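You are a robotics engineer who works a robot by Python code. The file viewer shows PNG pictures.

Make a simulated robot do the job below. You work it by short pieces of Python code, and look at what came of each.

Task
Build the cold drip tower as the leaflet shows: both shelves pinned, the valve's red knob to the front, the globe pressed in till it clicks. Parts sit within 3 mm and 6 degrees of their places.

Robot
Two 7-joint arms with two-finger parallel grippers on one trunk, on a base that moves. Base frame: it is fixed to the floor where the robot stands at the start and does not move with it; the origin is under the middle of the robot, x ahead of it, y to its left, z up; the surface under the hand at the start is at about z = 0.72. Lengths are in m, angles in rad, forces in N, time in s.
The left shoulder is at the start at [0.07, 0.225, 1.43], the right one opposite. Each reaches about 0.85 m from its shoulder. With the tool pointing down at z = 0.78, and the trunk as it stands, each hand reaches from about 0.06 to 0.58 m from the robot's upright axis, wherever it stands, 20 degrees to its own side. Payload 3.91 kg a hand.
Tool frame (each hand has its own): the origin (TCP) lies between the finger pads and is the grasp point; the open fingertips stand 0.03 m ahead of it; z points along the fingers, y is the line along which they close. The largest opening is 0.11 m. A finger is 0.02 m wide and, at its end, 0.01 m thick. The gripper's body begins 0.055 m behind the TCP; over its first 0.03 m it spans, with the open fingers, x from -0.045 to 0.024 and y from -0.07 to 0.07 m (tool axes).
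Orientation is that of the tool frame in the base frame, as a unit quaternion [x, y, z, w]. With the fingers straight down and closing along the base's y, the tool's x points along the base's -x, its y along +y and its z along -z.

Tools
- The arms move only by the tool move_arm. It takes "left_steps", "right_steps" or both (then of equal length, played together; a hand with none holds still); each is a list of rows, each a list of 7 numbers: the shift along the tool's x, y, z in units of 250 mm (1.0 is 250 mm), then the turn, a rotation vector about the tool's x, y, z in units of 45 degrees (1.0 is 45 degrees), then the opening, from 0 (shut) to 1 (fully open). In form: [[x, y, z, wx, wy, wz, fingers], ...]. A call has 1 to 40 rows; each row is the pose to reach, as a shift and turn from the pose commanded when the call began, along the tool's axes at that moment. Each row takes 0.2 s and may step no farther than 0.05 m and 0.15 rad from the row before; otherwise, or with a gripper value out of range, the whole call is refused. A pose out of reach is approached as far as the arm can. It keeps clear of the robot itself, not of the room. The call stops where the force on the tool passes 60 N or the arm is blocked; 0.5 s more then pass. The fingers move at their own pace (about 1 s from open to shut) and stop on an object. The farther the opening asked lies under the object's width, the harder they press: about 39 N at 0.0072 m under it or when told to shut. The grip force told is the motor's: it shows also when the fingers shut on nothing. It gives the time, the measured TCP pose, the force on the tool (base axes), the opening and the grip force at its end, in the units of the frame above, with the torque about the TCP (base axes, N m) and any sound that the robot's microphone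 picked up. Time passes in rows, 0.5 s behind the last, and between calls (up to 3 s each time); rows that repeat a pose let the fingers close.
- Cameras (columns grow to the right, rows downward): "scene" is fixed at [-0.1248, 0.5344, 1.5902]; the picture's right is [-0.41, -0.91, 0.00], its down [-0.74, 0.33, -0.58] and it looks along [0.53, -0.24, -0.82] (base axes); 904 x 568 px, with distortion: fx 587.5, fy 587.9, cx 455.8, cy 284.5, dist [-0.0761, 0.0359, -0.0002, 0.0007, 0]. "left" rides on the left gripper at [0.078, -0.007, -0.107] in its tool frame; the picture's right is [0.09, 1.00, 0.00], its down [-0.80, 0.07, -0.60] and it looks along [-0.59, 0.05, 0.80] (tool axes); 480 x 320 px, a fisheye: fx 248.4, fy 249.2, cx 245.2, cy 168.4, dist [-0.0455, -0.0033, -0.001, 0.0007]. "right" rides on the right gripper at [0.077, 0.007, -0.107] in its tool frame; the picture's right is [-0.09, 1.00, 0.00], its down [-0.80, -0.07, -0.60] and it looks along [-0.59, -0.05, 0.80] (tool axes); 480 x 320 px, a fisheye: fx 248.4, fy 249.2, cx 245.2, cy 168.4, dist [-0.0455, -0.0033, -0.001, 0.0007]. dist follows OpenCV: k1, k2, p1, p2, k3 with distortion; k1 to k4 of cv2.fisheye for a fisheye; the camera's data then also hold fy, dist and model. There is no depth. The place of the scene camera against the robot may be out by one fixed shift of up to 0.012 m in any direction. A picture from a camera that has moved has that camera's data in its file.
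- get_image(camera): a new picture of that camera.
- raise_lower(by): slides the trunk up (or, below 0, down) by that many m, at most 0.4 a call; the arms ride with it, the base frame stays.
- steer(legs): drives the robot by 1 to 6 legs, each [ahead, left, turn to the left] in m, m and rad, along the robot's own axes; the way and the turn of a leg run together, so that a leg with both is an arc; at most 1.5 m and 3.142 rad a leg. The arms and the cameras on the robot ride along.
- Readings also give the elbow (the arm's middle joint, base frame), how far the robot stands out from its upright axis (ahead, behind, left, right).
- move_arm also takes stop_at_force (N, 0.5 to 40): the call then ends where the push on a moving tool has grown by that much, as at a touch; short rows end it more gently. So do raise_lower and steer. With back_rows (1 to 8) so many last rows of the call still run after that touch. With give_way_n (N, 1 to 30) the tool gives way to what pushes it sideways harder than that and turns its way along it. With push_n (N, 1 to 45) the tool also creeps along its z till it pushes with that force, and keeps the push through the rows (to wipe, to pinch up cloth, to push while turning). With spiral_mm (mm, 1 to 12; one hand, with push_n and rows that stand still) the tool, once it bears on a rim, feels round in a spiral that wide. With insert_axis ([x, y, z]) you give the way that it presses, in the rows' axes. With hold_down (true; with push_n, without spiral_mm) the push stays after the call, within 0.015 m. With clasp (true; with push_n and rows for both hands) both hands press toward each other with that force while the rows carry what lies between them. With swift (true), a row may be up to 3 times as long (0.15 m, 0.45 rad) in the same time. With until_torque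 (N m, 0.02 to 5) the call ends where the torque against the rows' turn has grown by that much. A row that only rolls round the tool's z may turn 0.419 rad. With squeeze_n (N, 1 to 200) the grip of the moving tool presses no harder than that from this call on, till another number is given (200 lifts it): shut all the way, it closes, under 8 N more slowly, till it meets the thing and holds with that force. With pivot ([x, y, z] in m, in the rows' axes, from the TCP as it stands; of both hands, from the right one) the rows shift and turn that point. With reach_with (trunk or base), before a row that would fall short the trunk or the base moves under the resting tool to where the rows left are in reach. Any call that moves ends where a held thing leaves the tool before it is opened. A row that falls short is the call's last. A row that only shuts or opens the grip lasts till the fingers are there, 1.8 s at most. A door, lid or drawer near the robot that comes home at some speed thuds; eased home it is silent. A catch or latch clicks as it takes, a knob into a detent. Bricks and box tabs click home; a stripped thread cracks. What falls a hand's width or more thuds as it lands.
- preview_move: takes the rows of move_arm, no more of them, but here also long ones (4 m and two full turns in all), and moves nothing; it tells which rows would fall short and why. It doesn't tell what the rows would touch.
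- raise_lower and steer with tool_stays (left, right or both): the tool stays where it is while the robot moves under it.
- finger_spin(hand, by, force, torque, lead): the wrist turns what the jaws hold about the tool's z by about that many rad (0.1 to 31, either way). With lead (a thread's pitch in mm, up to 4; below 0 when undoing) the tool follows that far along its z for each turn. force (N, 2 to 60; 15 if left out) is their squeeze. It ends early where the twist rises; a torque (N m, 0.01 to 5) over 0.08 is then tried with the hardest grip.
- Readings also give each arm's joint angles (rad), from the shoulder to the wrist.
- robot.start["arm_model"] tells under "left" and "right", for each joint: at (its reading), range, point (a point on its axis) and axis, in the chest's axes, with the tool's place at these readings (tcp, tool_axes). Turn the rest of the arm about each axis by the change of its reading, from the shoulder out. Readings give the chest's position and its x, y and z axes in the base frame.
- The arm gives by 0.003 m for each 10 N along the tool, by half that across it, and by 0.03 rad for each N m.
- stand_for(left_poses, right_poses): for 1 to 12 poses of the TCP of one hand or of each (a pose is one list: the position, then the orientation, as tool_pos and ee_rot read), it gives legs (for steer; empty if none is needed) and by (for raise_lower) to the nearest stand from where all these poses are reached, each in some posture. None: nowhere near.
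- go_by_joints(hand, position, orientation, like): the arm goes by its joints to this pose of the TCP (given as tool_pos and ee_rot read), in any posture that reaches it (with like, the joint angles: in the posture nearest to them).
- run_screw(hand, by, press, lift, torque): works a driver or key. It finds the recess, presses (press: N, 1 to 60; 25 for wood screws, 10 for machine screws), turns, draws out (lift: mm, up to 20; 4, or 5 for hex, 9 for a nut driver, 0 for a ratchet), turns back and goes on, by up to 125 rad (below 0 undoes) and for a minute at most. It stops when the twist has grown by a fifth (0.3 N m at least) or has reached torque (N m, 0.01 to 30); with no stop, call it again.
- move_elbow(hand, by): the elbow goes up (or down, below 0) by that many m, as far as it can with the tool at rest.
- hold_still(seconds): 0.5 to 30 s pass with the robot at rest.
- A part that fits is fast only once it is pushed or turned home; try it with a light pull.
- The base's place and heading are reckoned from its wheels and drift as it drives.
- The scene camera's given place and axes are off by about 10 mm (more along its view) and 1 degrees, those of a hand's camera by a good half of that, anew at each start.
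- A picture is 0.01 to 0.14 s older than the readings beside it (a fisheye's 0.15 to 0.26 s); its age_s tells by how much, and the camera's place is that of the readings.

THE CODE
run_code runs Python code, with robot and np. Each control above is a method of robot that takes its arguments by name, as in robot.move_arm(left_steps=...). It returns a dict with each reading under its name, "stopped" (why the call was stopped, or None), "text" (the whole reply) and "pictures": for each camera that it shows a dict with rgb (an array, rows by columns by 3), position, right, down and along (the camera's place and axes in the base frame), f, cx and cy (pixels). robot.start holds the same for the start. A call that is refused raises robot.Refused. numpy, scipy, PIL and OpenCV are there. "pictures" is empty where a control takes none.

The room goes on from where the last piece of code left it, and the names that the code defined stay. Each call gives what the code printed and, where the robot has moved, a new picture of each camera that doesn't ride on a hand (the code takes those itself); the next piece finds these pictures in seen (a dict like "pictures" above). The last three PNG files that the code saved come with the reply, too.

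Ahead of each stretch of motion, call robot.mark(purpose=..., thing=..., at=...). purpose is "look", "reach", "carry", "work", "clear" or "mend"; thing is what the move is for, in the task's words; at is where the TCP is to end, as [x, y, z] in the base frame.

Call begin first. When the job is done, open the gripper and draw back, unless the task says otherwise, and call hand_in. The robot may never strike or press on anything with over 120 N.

Request:
begin()

```text
The code runs in /workdir/runs/start0.
time_s: 0.0
left_tool_pos: [0.3969, 0.4302, 1.1262]
left_ee_rot: [0.0, 1.0, -0.001, -0.002]
left_contact_force: [-0.7, 0.4, -0.6]
left_torque: [-0.03, 0.02, 0.01]
left_opening: 0.1099
left_grip_force: 0.1
left_joint angles: [-0.539, 1.937, 0.182, 1.908, -1.105, 0.169, 2.08]
left_elbow: [0.1449, 0.5045, 1.517]
right_tool_pos: [0.4447, -0.0121, 1.0878]
right_ee_rot: [0.0, 1.0, -0.001, 0.0]
right_contact_force: [-0.5, 0.3, -0.9]
right_torque: [0.01, -0.01, -0.01]
right_opening: 0.11
right_grip_force: 0.0
right_joint angles: [0.211, -0.117, -0.506, 1.772, 0.007, -2.011, 0.513]
right_elbow: [0.1472, -0.1804, 1.1455]
trunk travel left (down, up): [-0.925, 0.015]
robot x, y, heading: [0.0014, -0.001, 0.002]
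stands out: [0.494, 0.265, 0.582, 0.283]
chest position: [0.0046, 0.0035, 1.4306]
chest axes: [[1.0, 0.0, -0.0032], [0.0, 1.0, -0.0021], [0.0032, 0.0021, 1.0]]
at 0 s; pictures: scene
```

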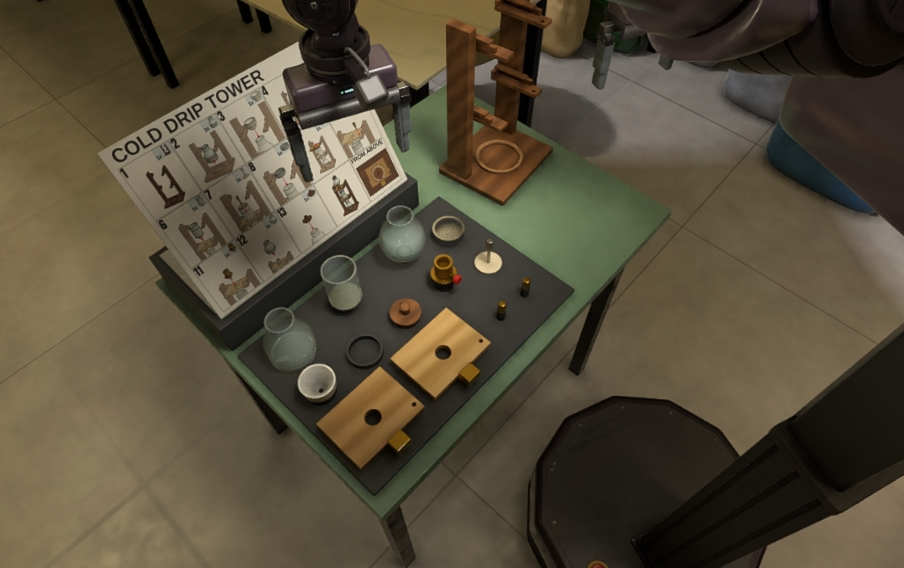

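```python
import numpy as np, cv2, json
from PIL import Image
print(robot.start.keys())
print(robot.start['arm_model'])
for c in ['scene','left','right']:
    r=robot.get_image(camera=c)
    p=r['pictures'][c]
    print(c,{k:v for k,v in p.items() if k!='rgb'})
    Image.fromarray(p['rgb']).save(f'{c}0.png')
print(r['text'])
```

```text
dict_keys(['stopped', 'text', 'time_s', 'left_tool_pos', 'left_ee_rot', 'left_contact_force', 'left_torque', 'left_opening', 'left_grip_force', 'left_joint angles', 'left_elbow', 'right_tool_pos', 'right_ee_rot', 'right_contact_force', 'right_torque', 'right_opening', 'right_grip_force', 'right_joint angles', 'right_elbow', 'trunk travel left (down, up)', 'robot x, y, heading', 'stands out', 'chest position', 'chest axes', 'pictures', 'arm_model'])
{'left': {'at': [-0.53878, 1.93679, 0.18064, 1.90677, -1.10427, 0.16982, 2.07991], 'range': [[-1.15192, 2.96706], [-0.40143, 2.56563], [-2.56563, 2.56563], [0.03491, 2.51327], [-1.46608, 1.46608], [-2.00713, 2.00713], [-3.00197, 3.00197]], 'point': [[0.0654, 0.152, 0.0007], [0.0654, 0.222, 0.0009], [0.0819, 0.306, 0.0287], [0.1388, 0.5007, 0.0866], [0.3819, 0.4131, -0.0353], [0.3885, 0.4244, -0.1091], [0.3888, 0.4246, -0.1641]], 'axis': [[0.0, -1.0, -0.0021], [0.86, 0.0011, -0.5104], [-0.1826, -0.9331, -0.3097], [-0.3143, 0.3538, -0.8809], [-0.4796, -0.86, -0.1743], [-0.8731, 0.4875, -0.0032], [-0.0055, -0.0031, 1.0]], 'slides': [False, False, False, False, False, False, False], 'tcp': [0.3896, 0.425, -0.2991], 'tool_axes': [[-1.0, 0.0002, -0.0055], [0.0002, 1.0, 0.0031], [0.0055, 0.0031, -1.0]]}, 'right': {'at': [0.21188, -0.11624, -0.50684, 1.77116, 0.00646, -2.00992, 0.51313], 'range': [[-1.15192, 2.96706], [-0.40143, 2.56563], [-2.56563, 2.56563], [0.03491, 2.51327], [-1.46608, 1.46608], [-2.00713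, 2.00713], [-3.00197, 3.00197]], 'point': [[0.0654, -0.158, 0.0001], [0.0654, -0.228, -0.0001], [0.0845, -0.2174, -0.0874], [0.1459, -0.183, -0.2863], [0.3765, -0.0509, -0.1815], [0.4355, -0.0177, -0.1492], [0.4358, -0.0175, -0.2042]], 'axis': [[0.0, -1.0, -0.0021], [-0.977, 0.0004, -0.2134], [0.2119, 0.118, -0.9701], [0.4959, -0.8684, 0.0027], [0.3753, 0.2115, -0.9025], [0.4908, -0.8713, -0.0001], [0.0054, 0.0032, -1.0]], 'slides': [False, False, False, False, False, False, False], 'tcp': [0.4366, -0.0171, -0.3392], 'tool_axes': [[-1.0, 0.0001, -0.0054], [0.0001, 1.0, 0.0032], [0.0054, 0.0032, -1.0]]}}
scene {'position': array([-0.1248,  0.5344,  1.5902]), 'right': array([-0.4086, -0.9127,  0.    ]), 'down': array([-0.7444,  0.3332, -0.5787]), 'along': array([ 0.5282, -0.2364, -0.8156]), 'f': 587.5, 'cx': 455.8, 'cy': 284.5, 'fy': 587.9, 'dist': array([-0.0761,  0.0359, -0.0002,  0.0007,  0.    ]), 'model': 'radial', 'age_s': 0.037}
left {'position': array([0.3188, 0.4253, 1.2339]), 'right': array([-8.92e-02,  9.96e-01, -7.00e-04]), 'down': array([0.8011, 0.0721, 0.5941]), 'along': array([ 0.5917,  0.0525, -0.8044]), 'f': 248.4, 'cx': 245.2, 'cy': 168.4, 'fy': 249.2, 'dist': array([-0.0455, -0.0033, -0.001 ,  0.0007]), 'model': 'fisheye', 'age_s': 0.209}
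right {'position': array([ 0.3666, -0.0052,  1.1938]), 'right': array([ 0.0869,  0.9962, -0.0012]), 'down': array([ 0.8015, -0.0692,  0.594 ]), 'along': array([ 0.5916, -0.0526, -0.8045]), 'f': 248.4, 'cx': 245.2, 'cy': 168.4, 'fy': 249.2, 'dist': array([-0.0455, -0.0033, -0.001 ,  0.0007]), 'model': 'fisheye', 'age_s': 0.199}
taken
at 0 s; pictures: scene0.png, left0.png, right0.png
```

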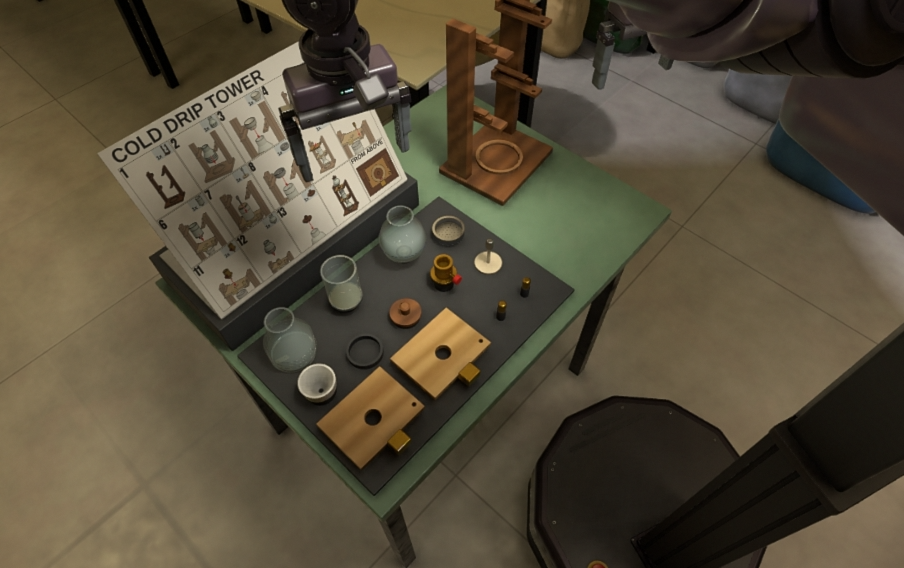

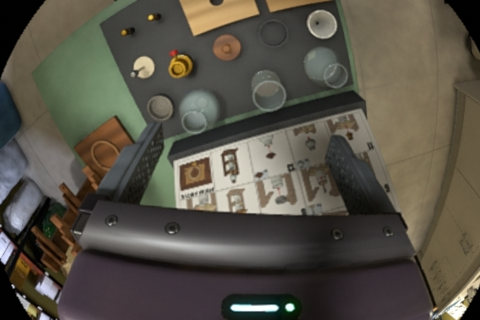

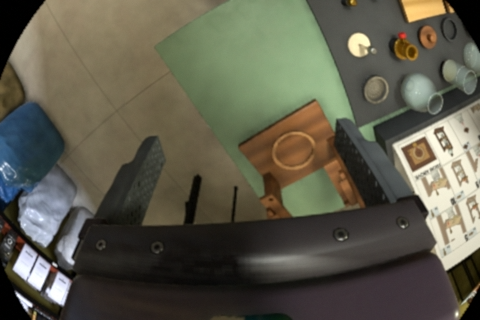

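```python
S0=robot.get_image(camera='scene')['pictures']['scene']
im=Image.fromarray(S0['rgb'])
im.crop((90,30,430,330)).resize((1360,1200),Image.LANCZOS).save('a.png')
im.crop((230,180,590,500)).resize((1440,1280),Image.LANCZOS).save('b.png')
im.crop((420,0,580,220)).resize((960,1320),Image.LANCZOS).save('c.png')
```

```text
at 0 s; pictures: a.png, b.png, c.png
```

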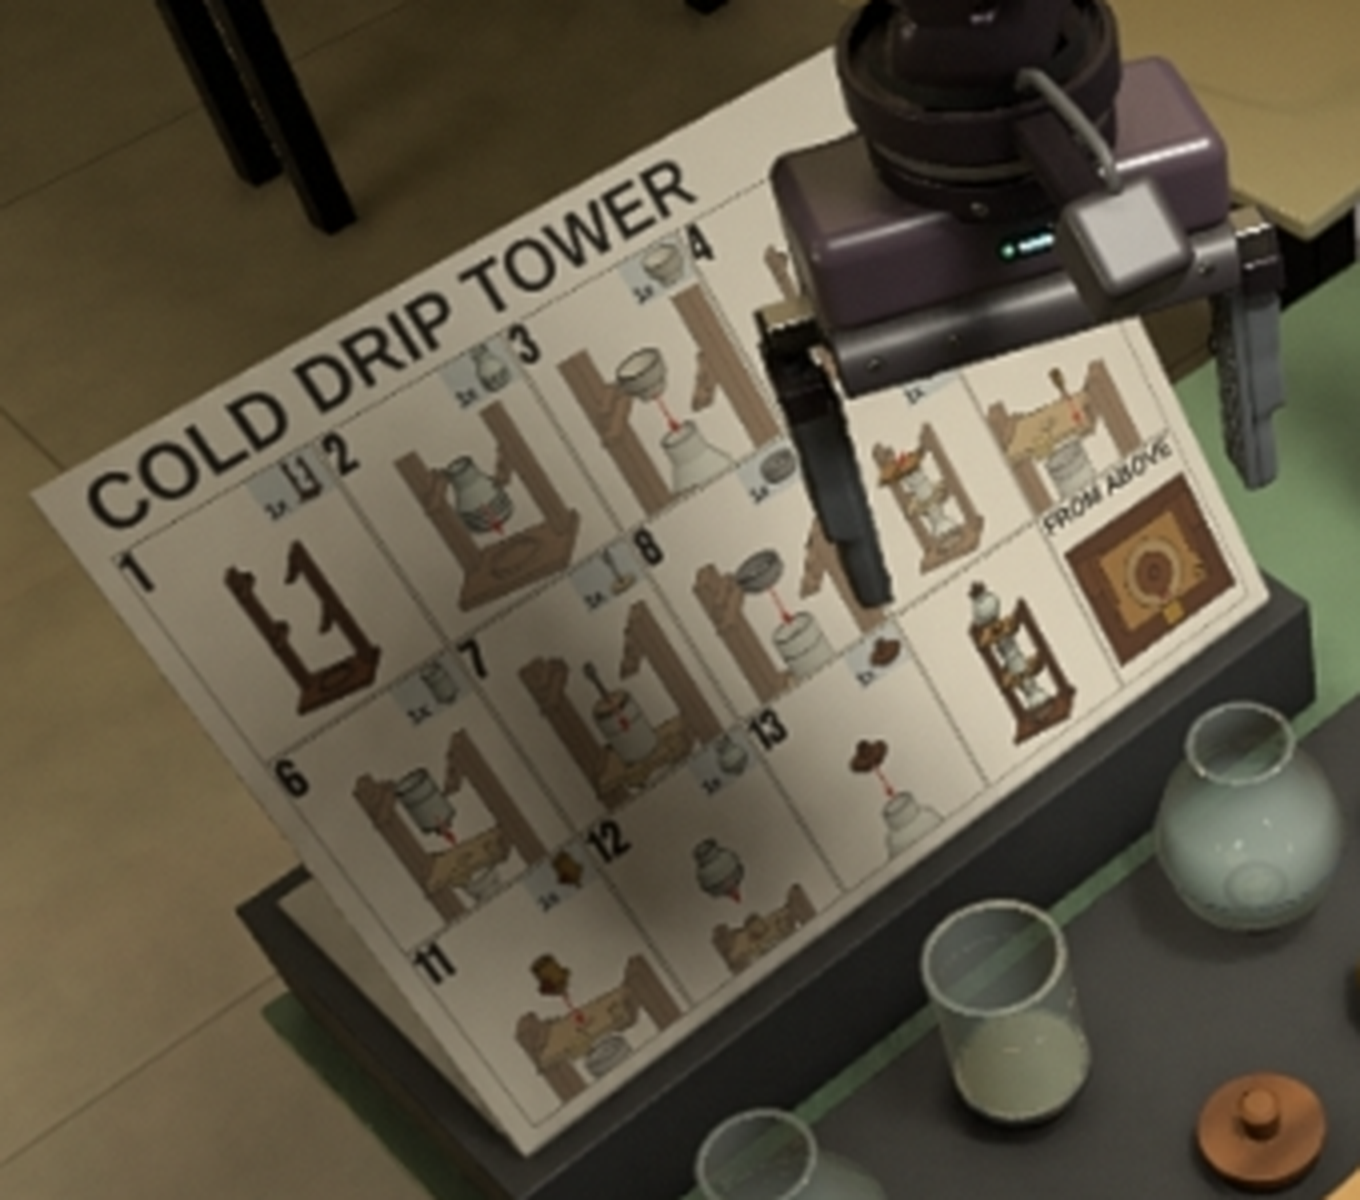

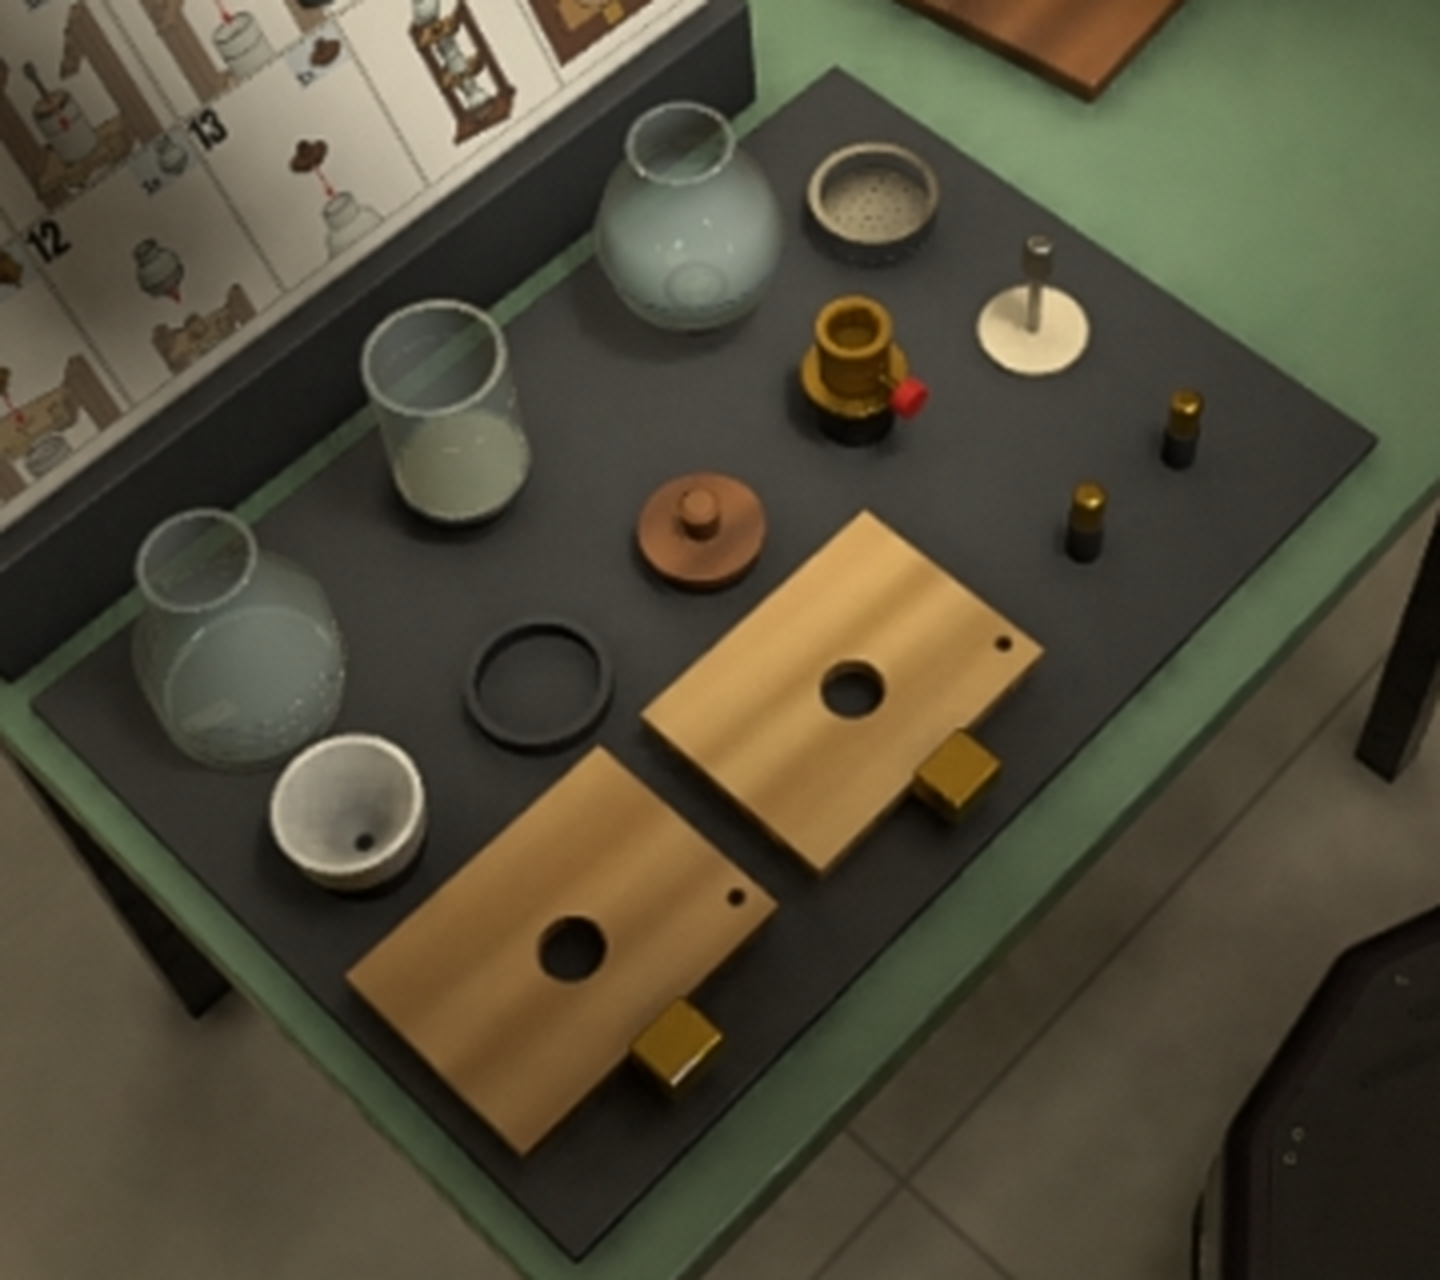

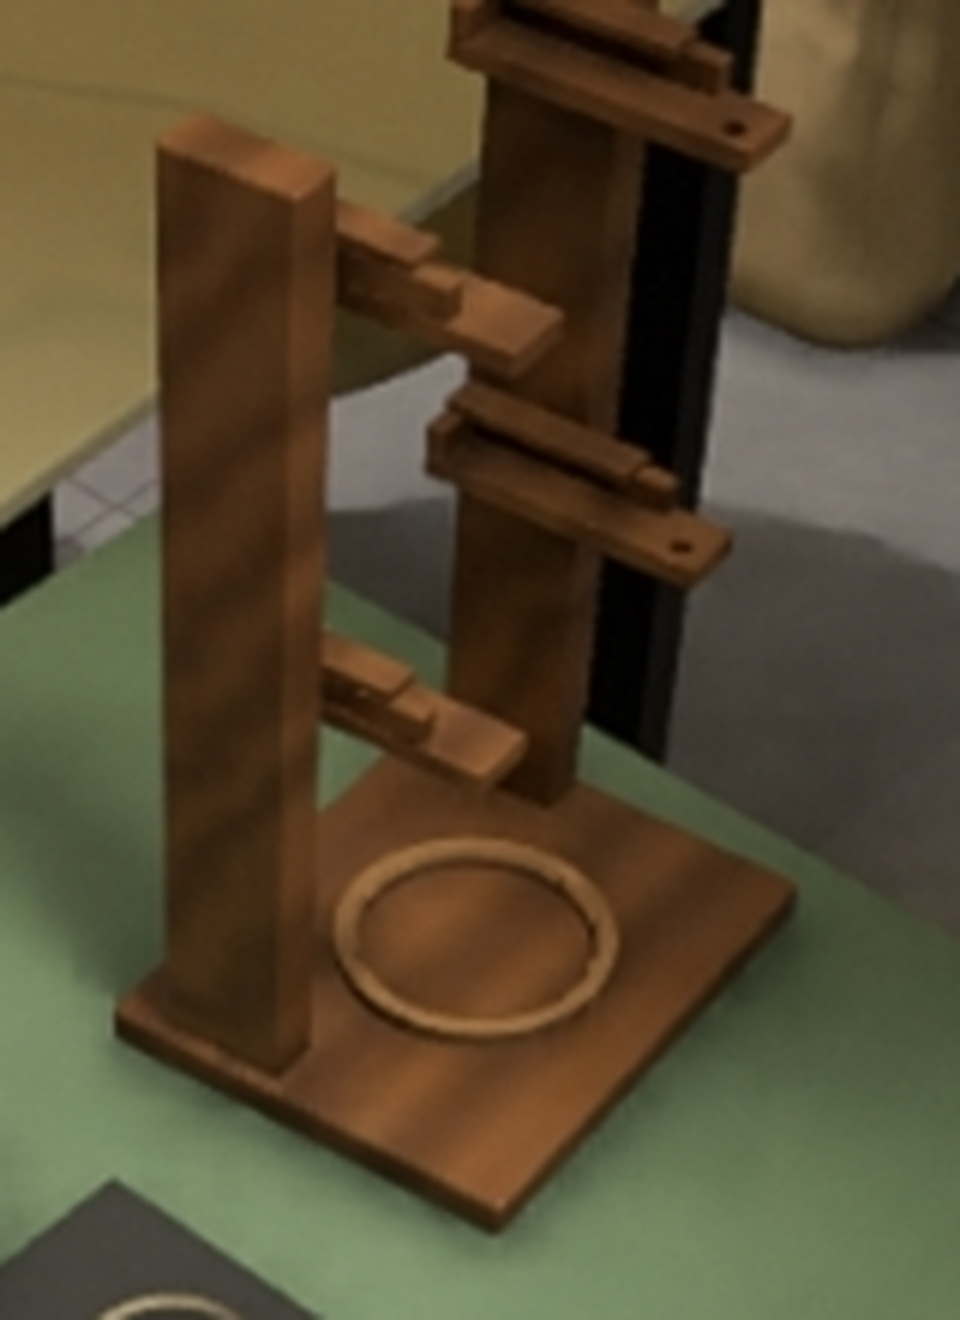

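```python
from scipy.spatial.transform import Rotation as Rot
from scipy.optimize import least_squares
def camK(p): return np.array([[p['f'],0,p['cx']],[0,p['fy'],p['cy']],[0,0,1.]])
def camR(p): # columns: cam axes in base
    R=np.stack([p['right'],p['down'],p['along']],1)
    u,s,vt=np.linalg.svd(R); return u@vt
def proj(p,X):
    X=np.asarray(X,float); sh=X.shape[:-1]; X=X.reshape(-1,3)
    Xc=(X-p['position'])@camR(p)
    if p['model']=='fisheye':
        r=np.hypot(Xc[:,0],Xc[:,1]); th=np.arctan2(r,Xc[:,2]); k=p['dist']
        td=th*(1+k[0]*th**2+k[1]*th**4+k[2]*th**6+k[3]*th**8)
        s=td/np.maximum(r,1e-12)
        uv=np.stack([Xc[:,0]*s*p['f']+p['cx'],Xc[:,1]*s*p['fy']+p['cy']],1)
    else:
        x=Xc[:,0]/Xc[:,2]; y=Xc[:,1]/Xc[:,2]; k1,k2,p1,p2,k3=p['dist']; r2=x*x+y*y
        d=1+k1*r2+k2*r2**2+k3*r2**3
        xd=x*d+2*p1*x*y+p2*(r2+2*x*x); yd=y*d+p1*(r2+2*y*y)+2*p2*x*y
        uv=np.stack([xd*p['f']+p['cx'],yd*p['fy']+p['cy']],1)
    return uv.reshape(sh+(2,))
def ray(p,uv):
    uv=np.asarray(uv,float).reshape(-1,2)
    if p['model']=='fisheye':
        x=(uv[:,0]-p['cx'])/p['f']; y=(uv[:,1]-p['cy'])/p['fy']; td=np.hypot(x,y); k=p['dist']; th=td.copy()
        for i in range(20):
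            f=th*(1+k[0]*th**2+k[1]*th**4+k[2]*th**6+k[3]*th**8)-td
            df=1+3*k[0]*th**2+5*k[1]*th**4+7*k[2]*th**6+9*k[3]*th**8
            th=th-f/df
        s=np.sin(th)/np.maximum(td,1e-12)
        d=np.stack([x*s,y*s,np.cos(th)],1)
    else:
        n=cv2.undistortPointsIter(uv.reshape(-1,1,2),camK(p),np.array(p['dist']),None,None,(cv2.TERM_CRITERIA_COUNT|cv2.TERM_CRITERIA_EPS,50,1e-9)).reshape(-1,2)
        d=np.c_[n,np.ones(len(n))]; d/=np.linalg.norm(d,axis=1,keepdims=True)
    return d@camR(p).T
def onz(p,uv,z):
    d=ray(p,uv); t=(z-p['position'][2])/d[:,2]
    o=p['position']+d*t[:,None]
    return o[0] if len(o)==1 else o
def tri(obs):
    A=np.zeros((3,3)); b=np.zeros(3)
    for p,uv in obs:
        d=ray(p,uv)[0]; M=np.eye(3)-np.outer(d,d); A+=M; b+=M@p['position']
    X=np.linalg.solve(A,b)
    return X,[np.round(proj(p,X)-uv,1) for p,uv in obs]
def planeview(p,O,ex,ey,w,h,res):
    # image of the plane O+u*ex+v*ey
    u,v=np.meshgrid(np.arange(w)*res,np.arange(h)*res)
    X=np.asarray(O)+u[...,None]*np.asarray(ex)+v[...,None]*np.asarray(ey)
    m=proj(p,X).astype(np.float32)
    return cv2.remap(p['rgb'],m[...,0],m[...,1],cv2.INTER_CUBIC)
def crop(p,box,s,name,grid=None,gamma=1.0,pts=None,lines=None):
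    rgb=p['rgb'] if isinstance(p,dict) else p
    x0,y0,x1,y1=box
    W,H=int((x1-x0)*s),int((y1-y0)*s)
    u,v=np.meshgrid((np.arange(W)/s+x0).astype(np.float32),(np.arange(H)/s+y0).astype(np.float32))
    a=cv2.remap(rgb,u,v,cv2.INTER_CUBIC)
    if gamma!=1: a=(255*(a/255.)**gamma).astype(np.uint8)
    a=np.ascontiguousarray(a)
    if grid:
        for x in range(int(np.ceil(x0/grid))*grid,int(x1),grid):
            X=int((x-x0)*s); cv2.line(a,(X,0),(X,8),(255,255,0),1); cv2.putText(a,str(x),(X+2,20),0,0.4,(255,255,0),1)
            for y in range(int(np.ceil(y0/grid))*grid,int(y1),grid):
                cv2.circle(a,(X,int((y-y0)*s)),1,(0,255,255),-1)
        for y in range(int(np.ceil(y0/grid))*grid,int(y1),grid):
            Y=int((y-y0)*s); cv2.line(a,(0,Y),(8,Y),(255,255,0),1); cv2.putText(a,str(y),(10,Y+4),0,0.4,(255,255,0),1)
    if pts is not None:
        for q in np.asarray(pts).reshape(-1,2): cv2.circle(a,(int(round((q[0]-x0)*s)),int(round((q[1]-y0)*s))),2,(255,0,255),-1)
    if lines is not None:
        for L in lines:
            cv2.polylines(a,[np.round((np.asarray(L)-[x0,y0])*s).astype(np.int32)],False,(0,255,0),1,cv2.LINE_AA)
    if name: Image.fromarray(a).save(name)
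    return a
L0=robot.get_image(camera='left')['pictures']['left']; R0=robot.get_image(camera='right')['pictures']['right']
np.set_printoptions(precision=4,suppress=True,linewidth=160)
# top view at z=0.72 : image up = +x, image right = -y
a=planeview(S0,[0.8,0.75,0.72],[0,-1,0],[-1,0,0],1100,800,0.001)
Image.fromarray(a).save('a.png')
crop(L0,(80,0,400,240),4,'b.png',grid=20)
crop(R0,(200,0,480,260),4,'c.png',grid=20)
```

```text
at 0 s; pictures: a.png, b.png, c.png
```

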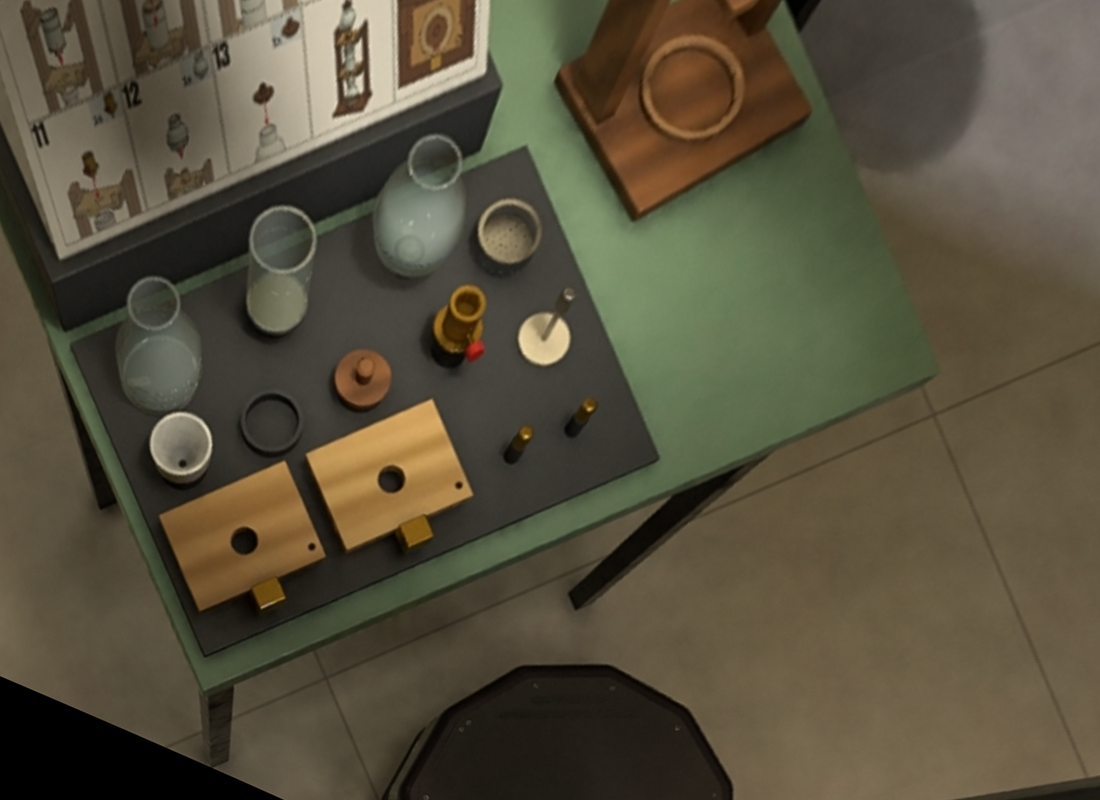

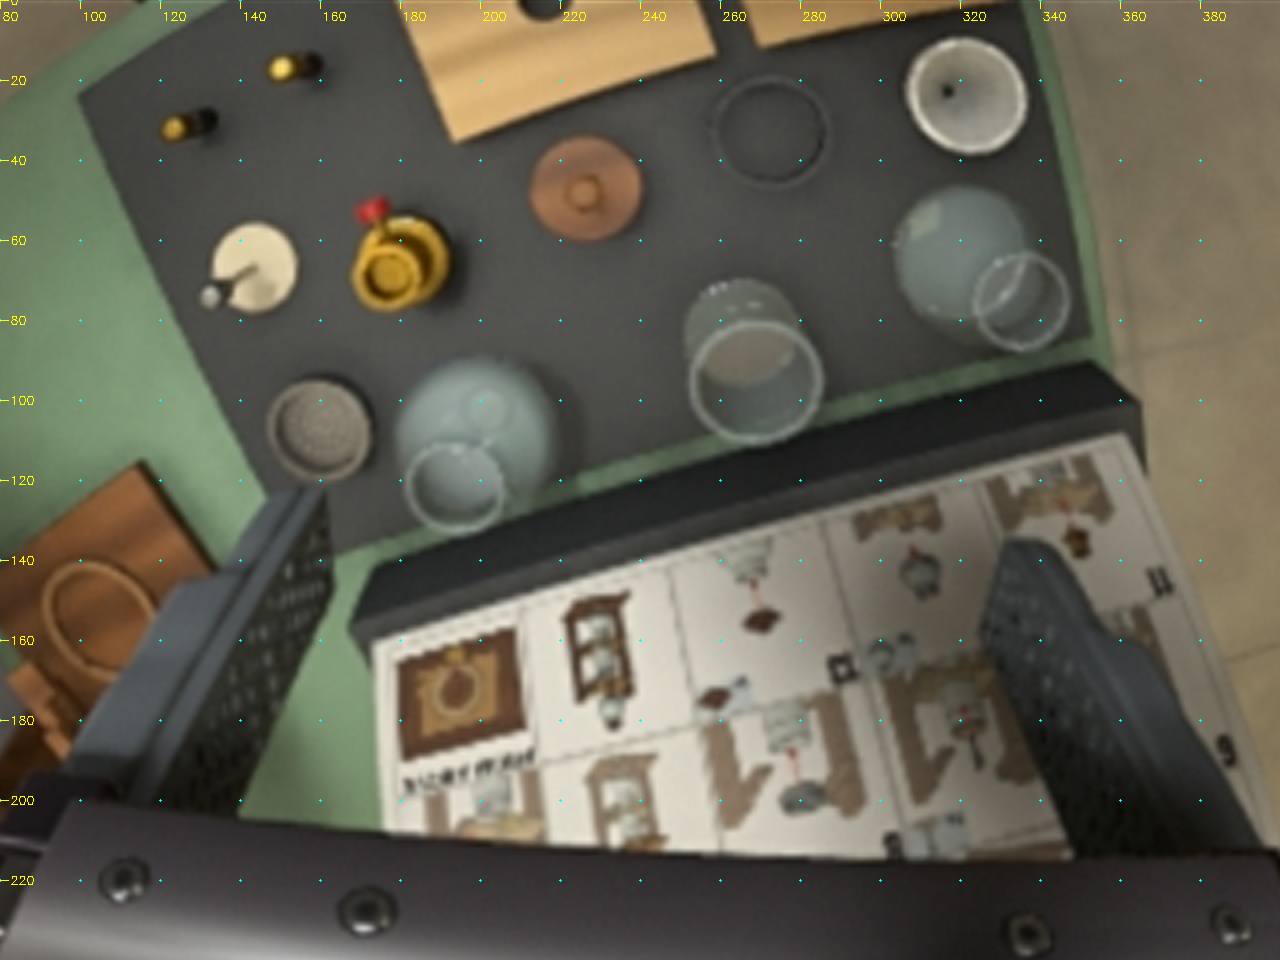

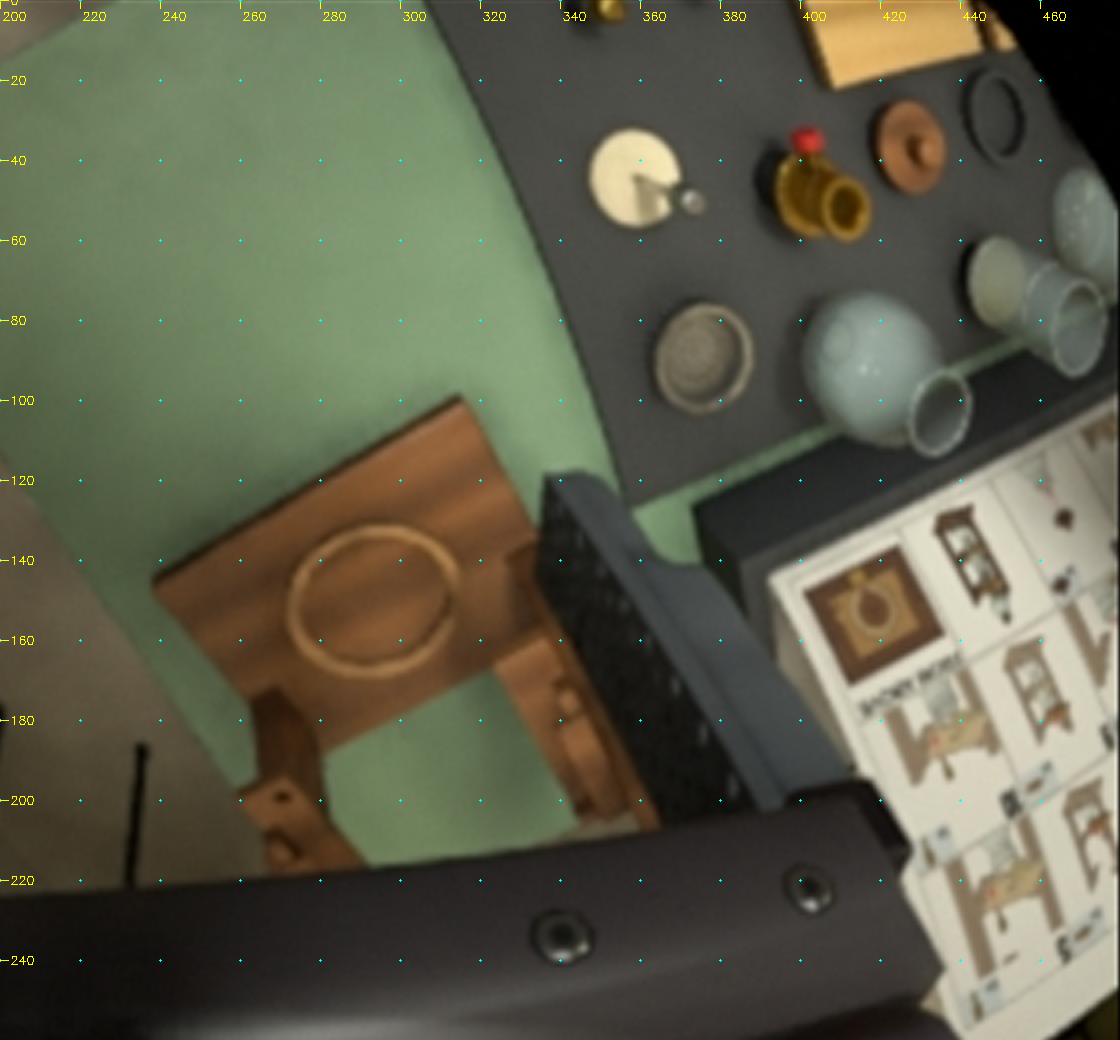

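```python
def grab(c,n=1):
    ps=[robot.get_image(camera=c) for i in range(n)]
    p=dict(ps[-1]['pictures'][c])
    if n>1: p['rgb']=np.clip(np.mean([q['pictures'][c]['rgb'].astype(float) for q in ps],0)+0.5,0,255).astype(np.uint8)
    return p
import time
t=time.time(); S0=grab('scene',4); print(time.time()-t)
r=robot.get_image(camera='scene'); print(r.keys(), r['text'])
print(np.abs(r['pictures']['scene']['rgb'].astype(float)-S0['rgb']).mean())
crop(S0,(430,0,560,110),9,'a.png',grid=10,gamma=0.7)
crop(S0,(430,100,560,210),9,'b.png',grid=10,gamma=0.7)
crop(S0,(380,190,590,330),6,'c.png',grid=10,gamma=0.7)
```

```text
4.147637605667114
dict_keys(['stopped', 'text', 'taken', 'pictures']) taken
0.6470037963770826
at 0 s; pictures: a.png, b.png, c.png
```

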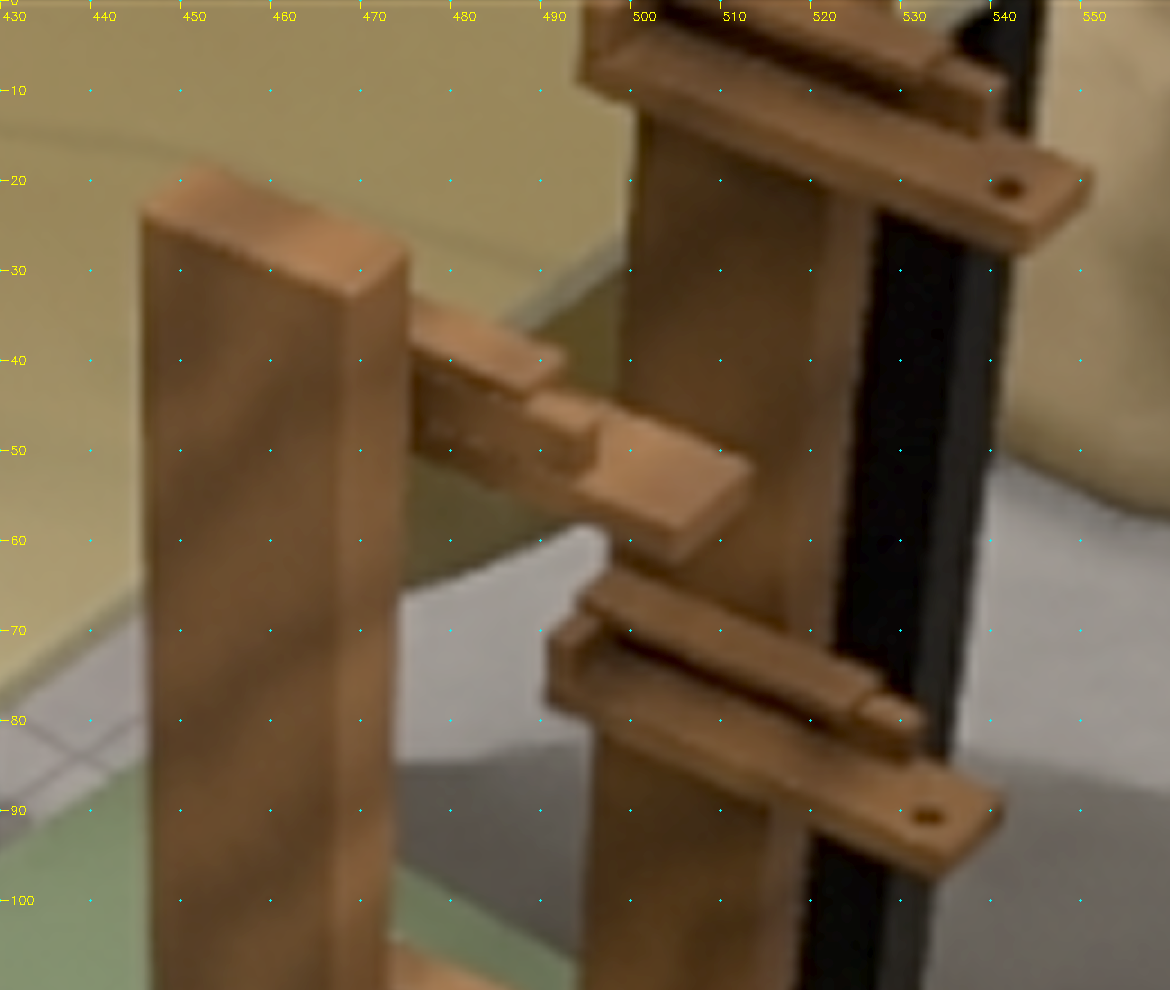

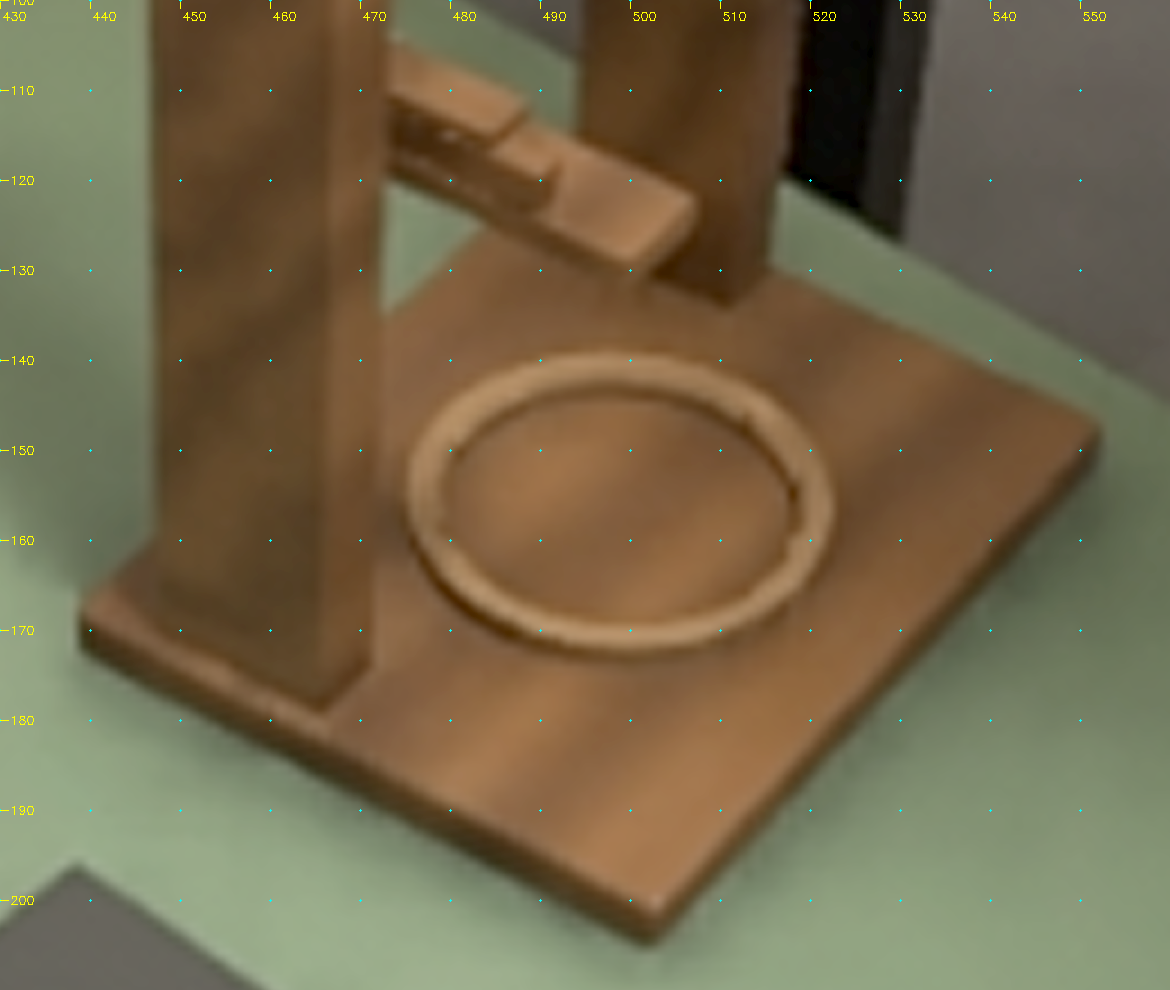

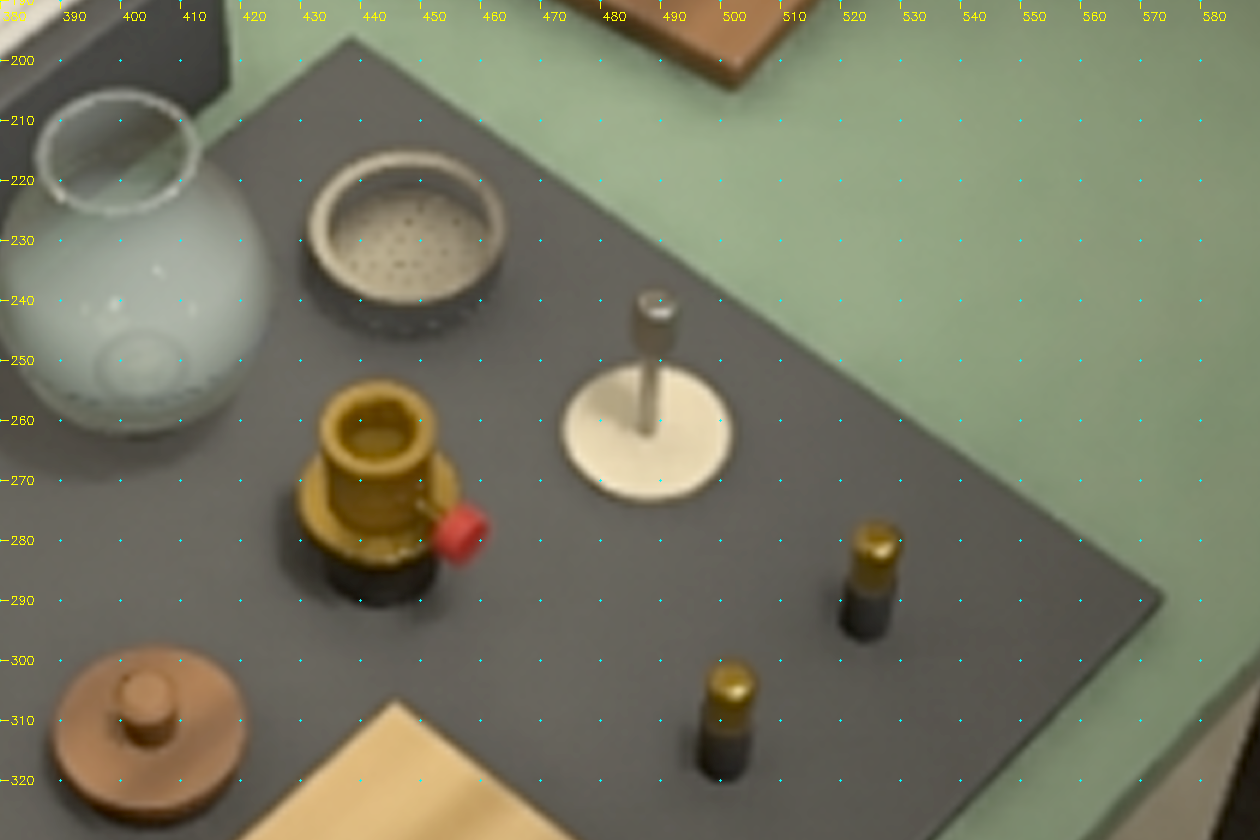

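```python
crop(S0,(230,245,400,415),7,'a.png',grid=10,gamma=0.7)
crop(S0,(305,295,505,500),6,'b.png',grid=10,gamma=0.7)
crop(L0,(90,0,230,150),8,'c.png',grid=10,gamma=0.8)
```

```text
at 0 s; pictures: a.png, b.png, c.png
```

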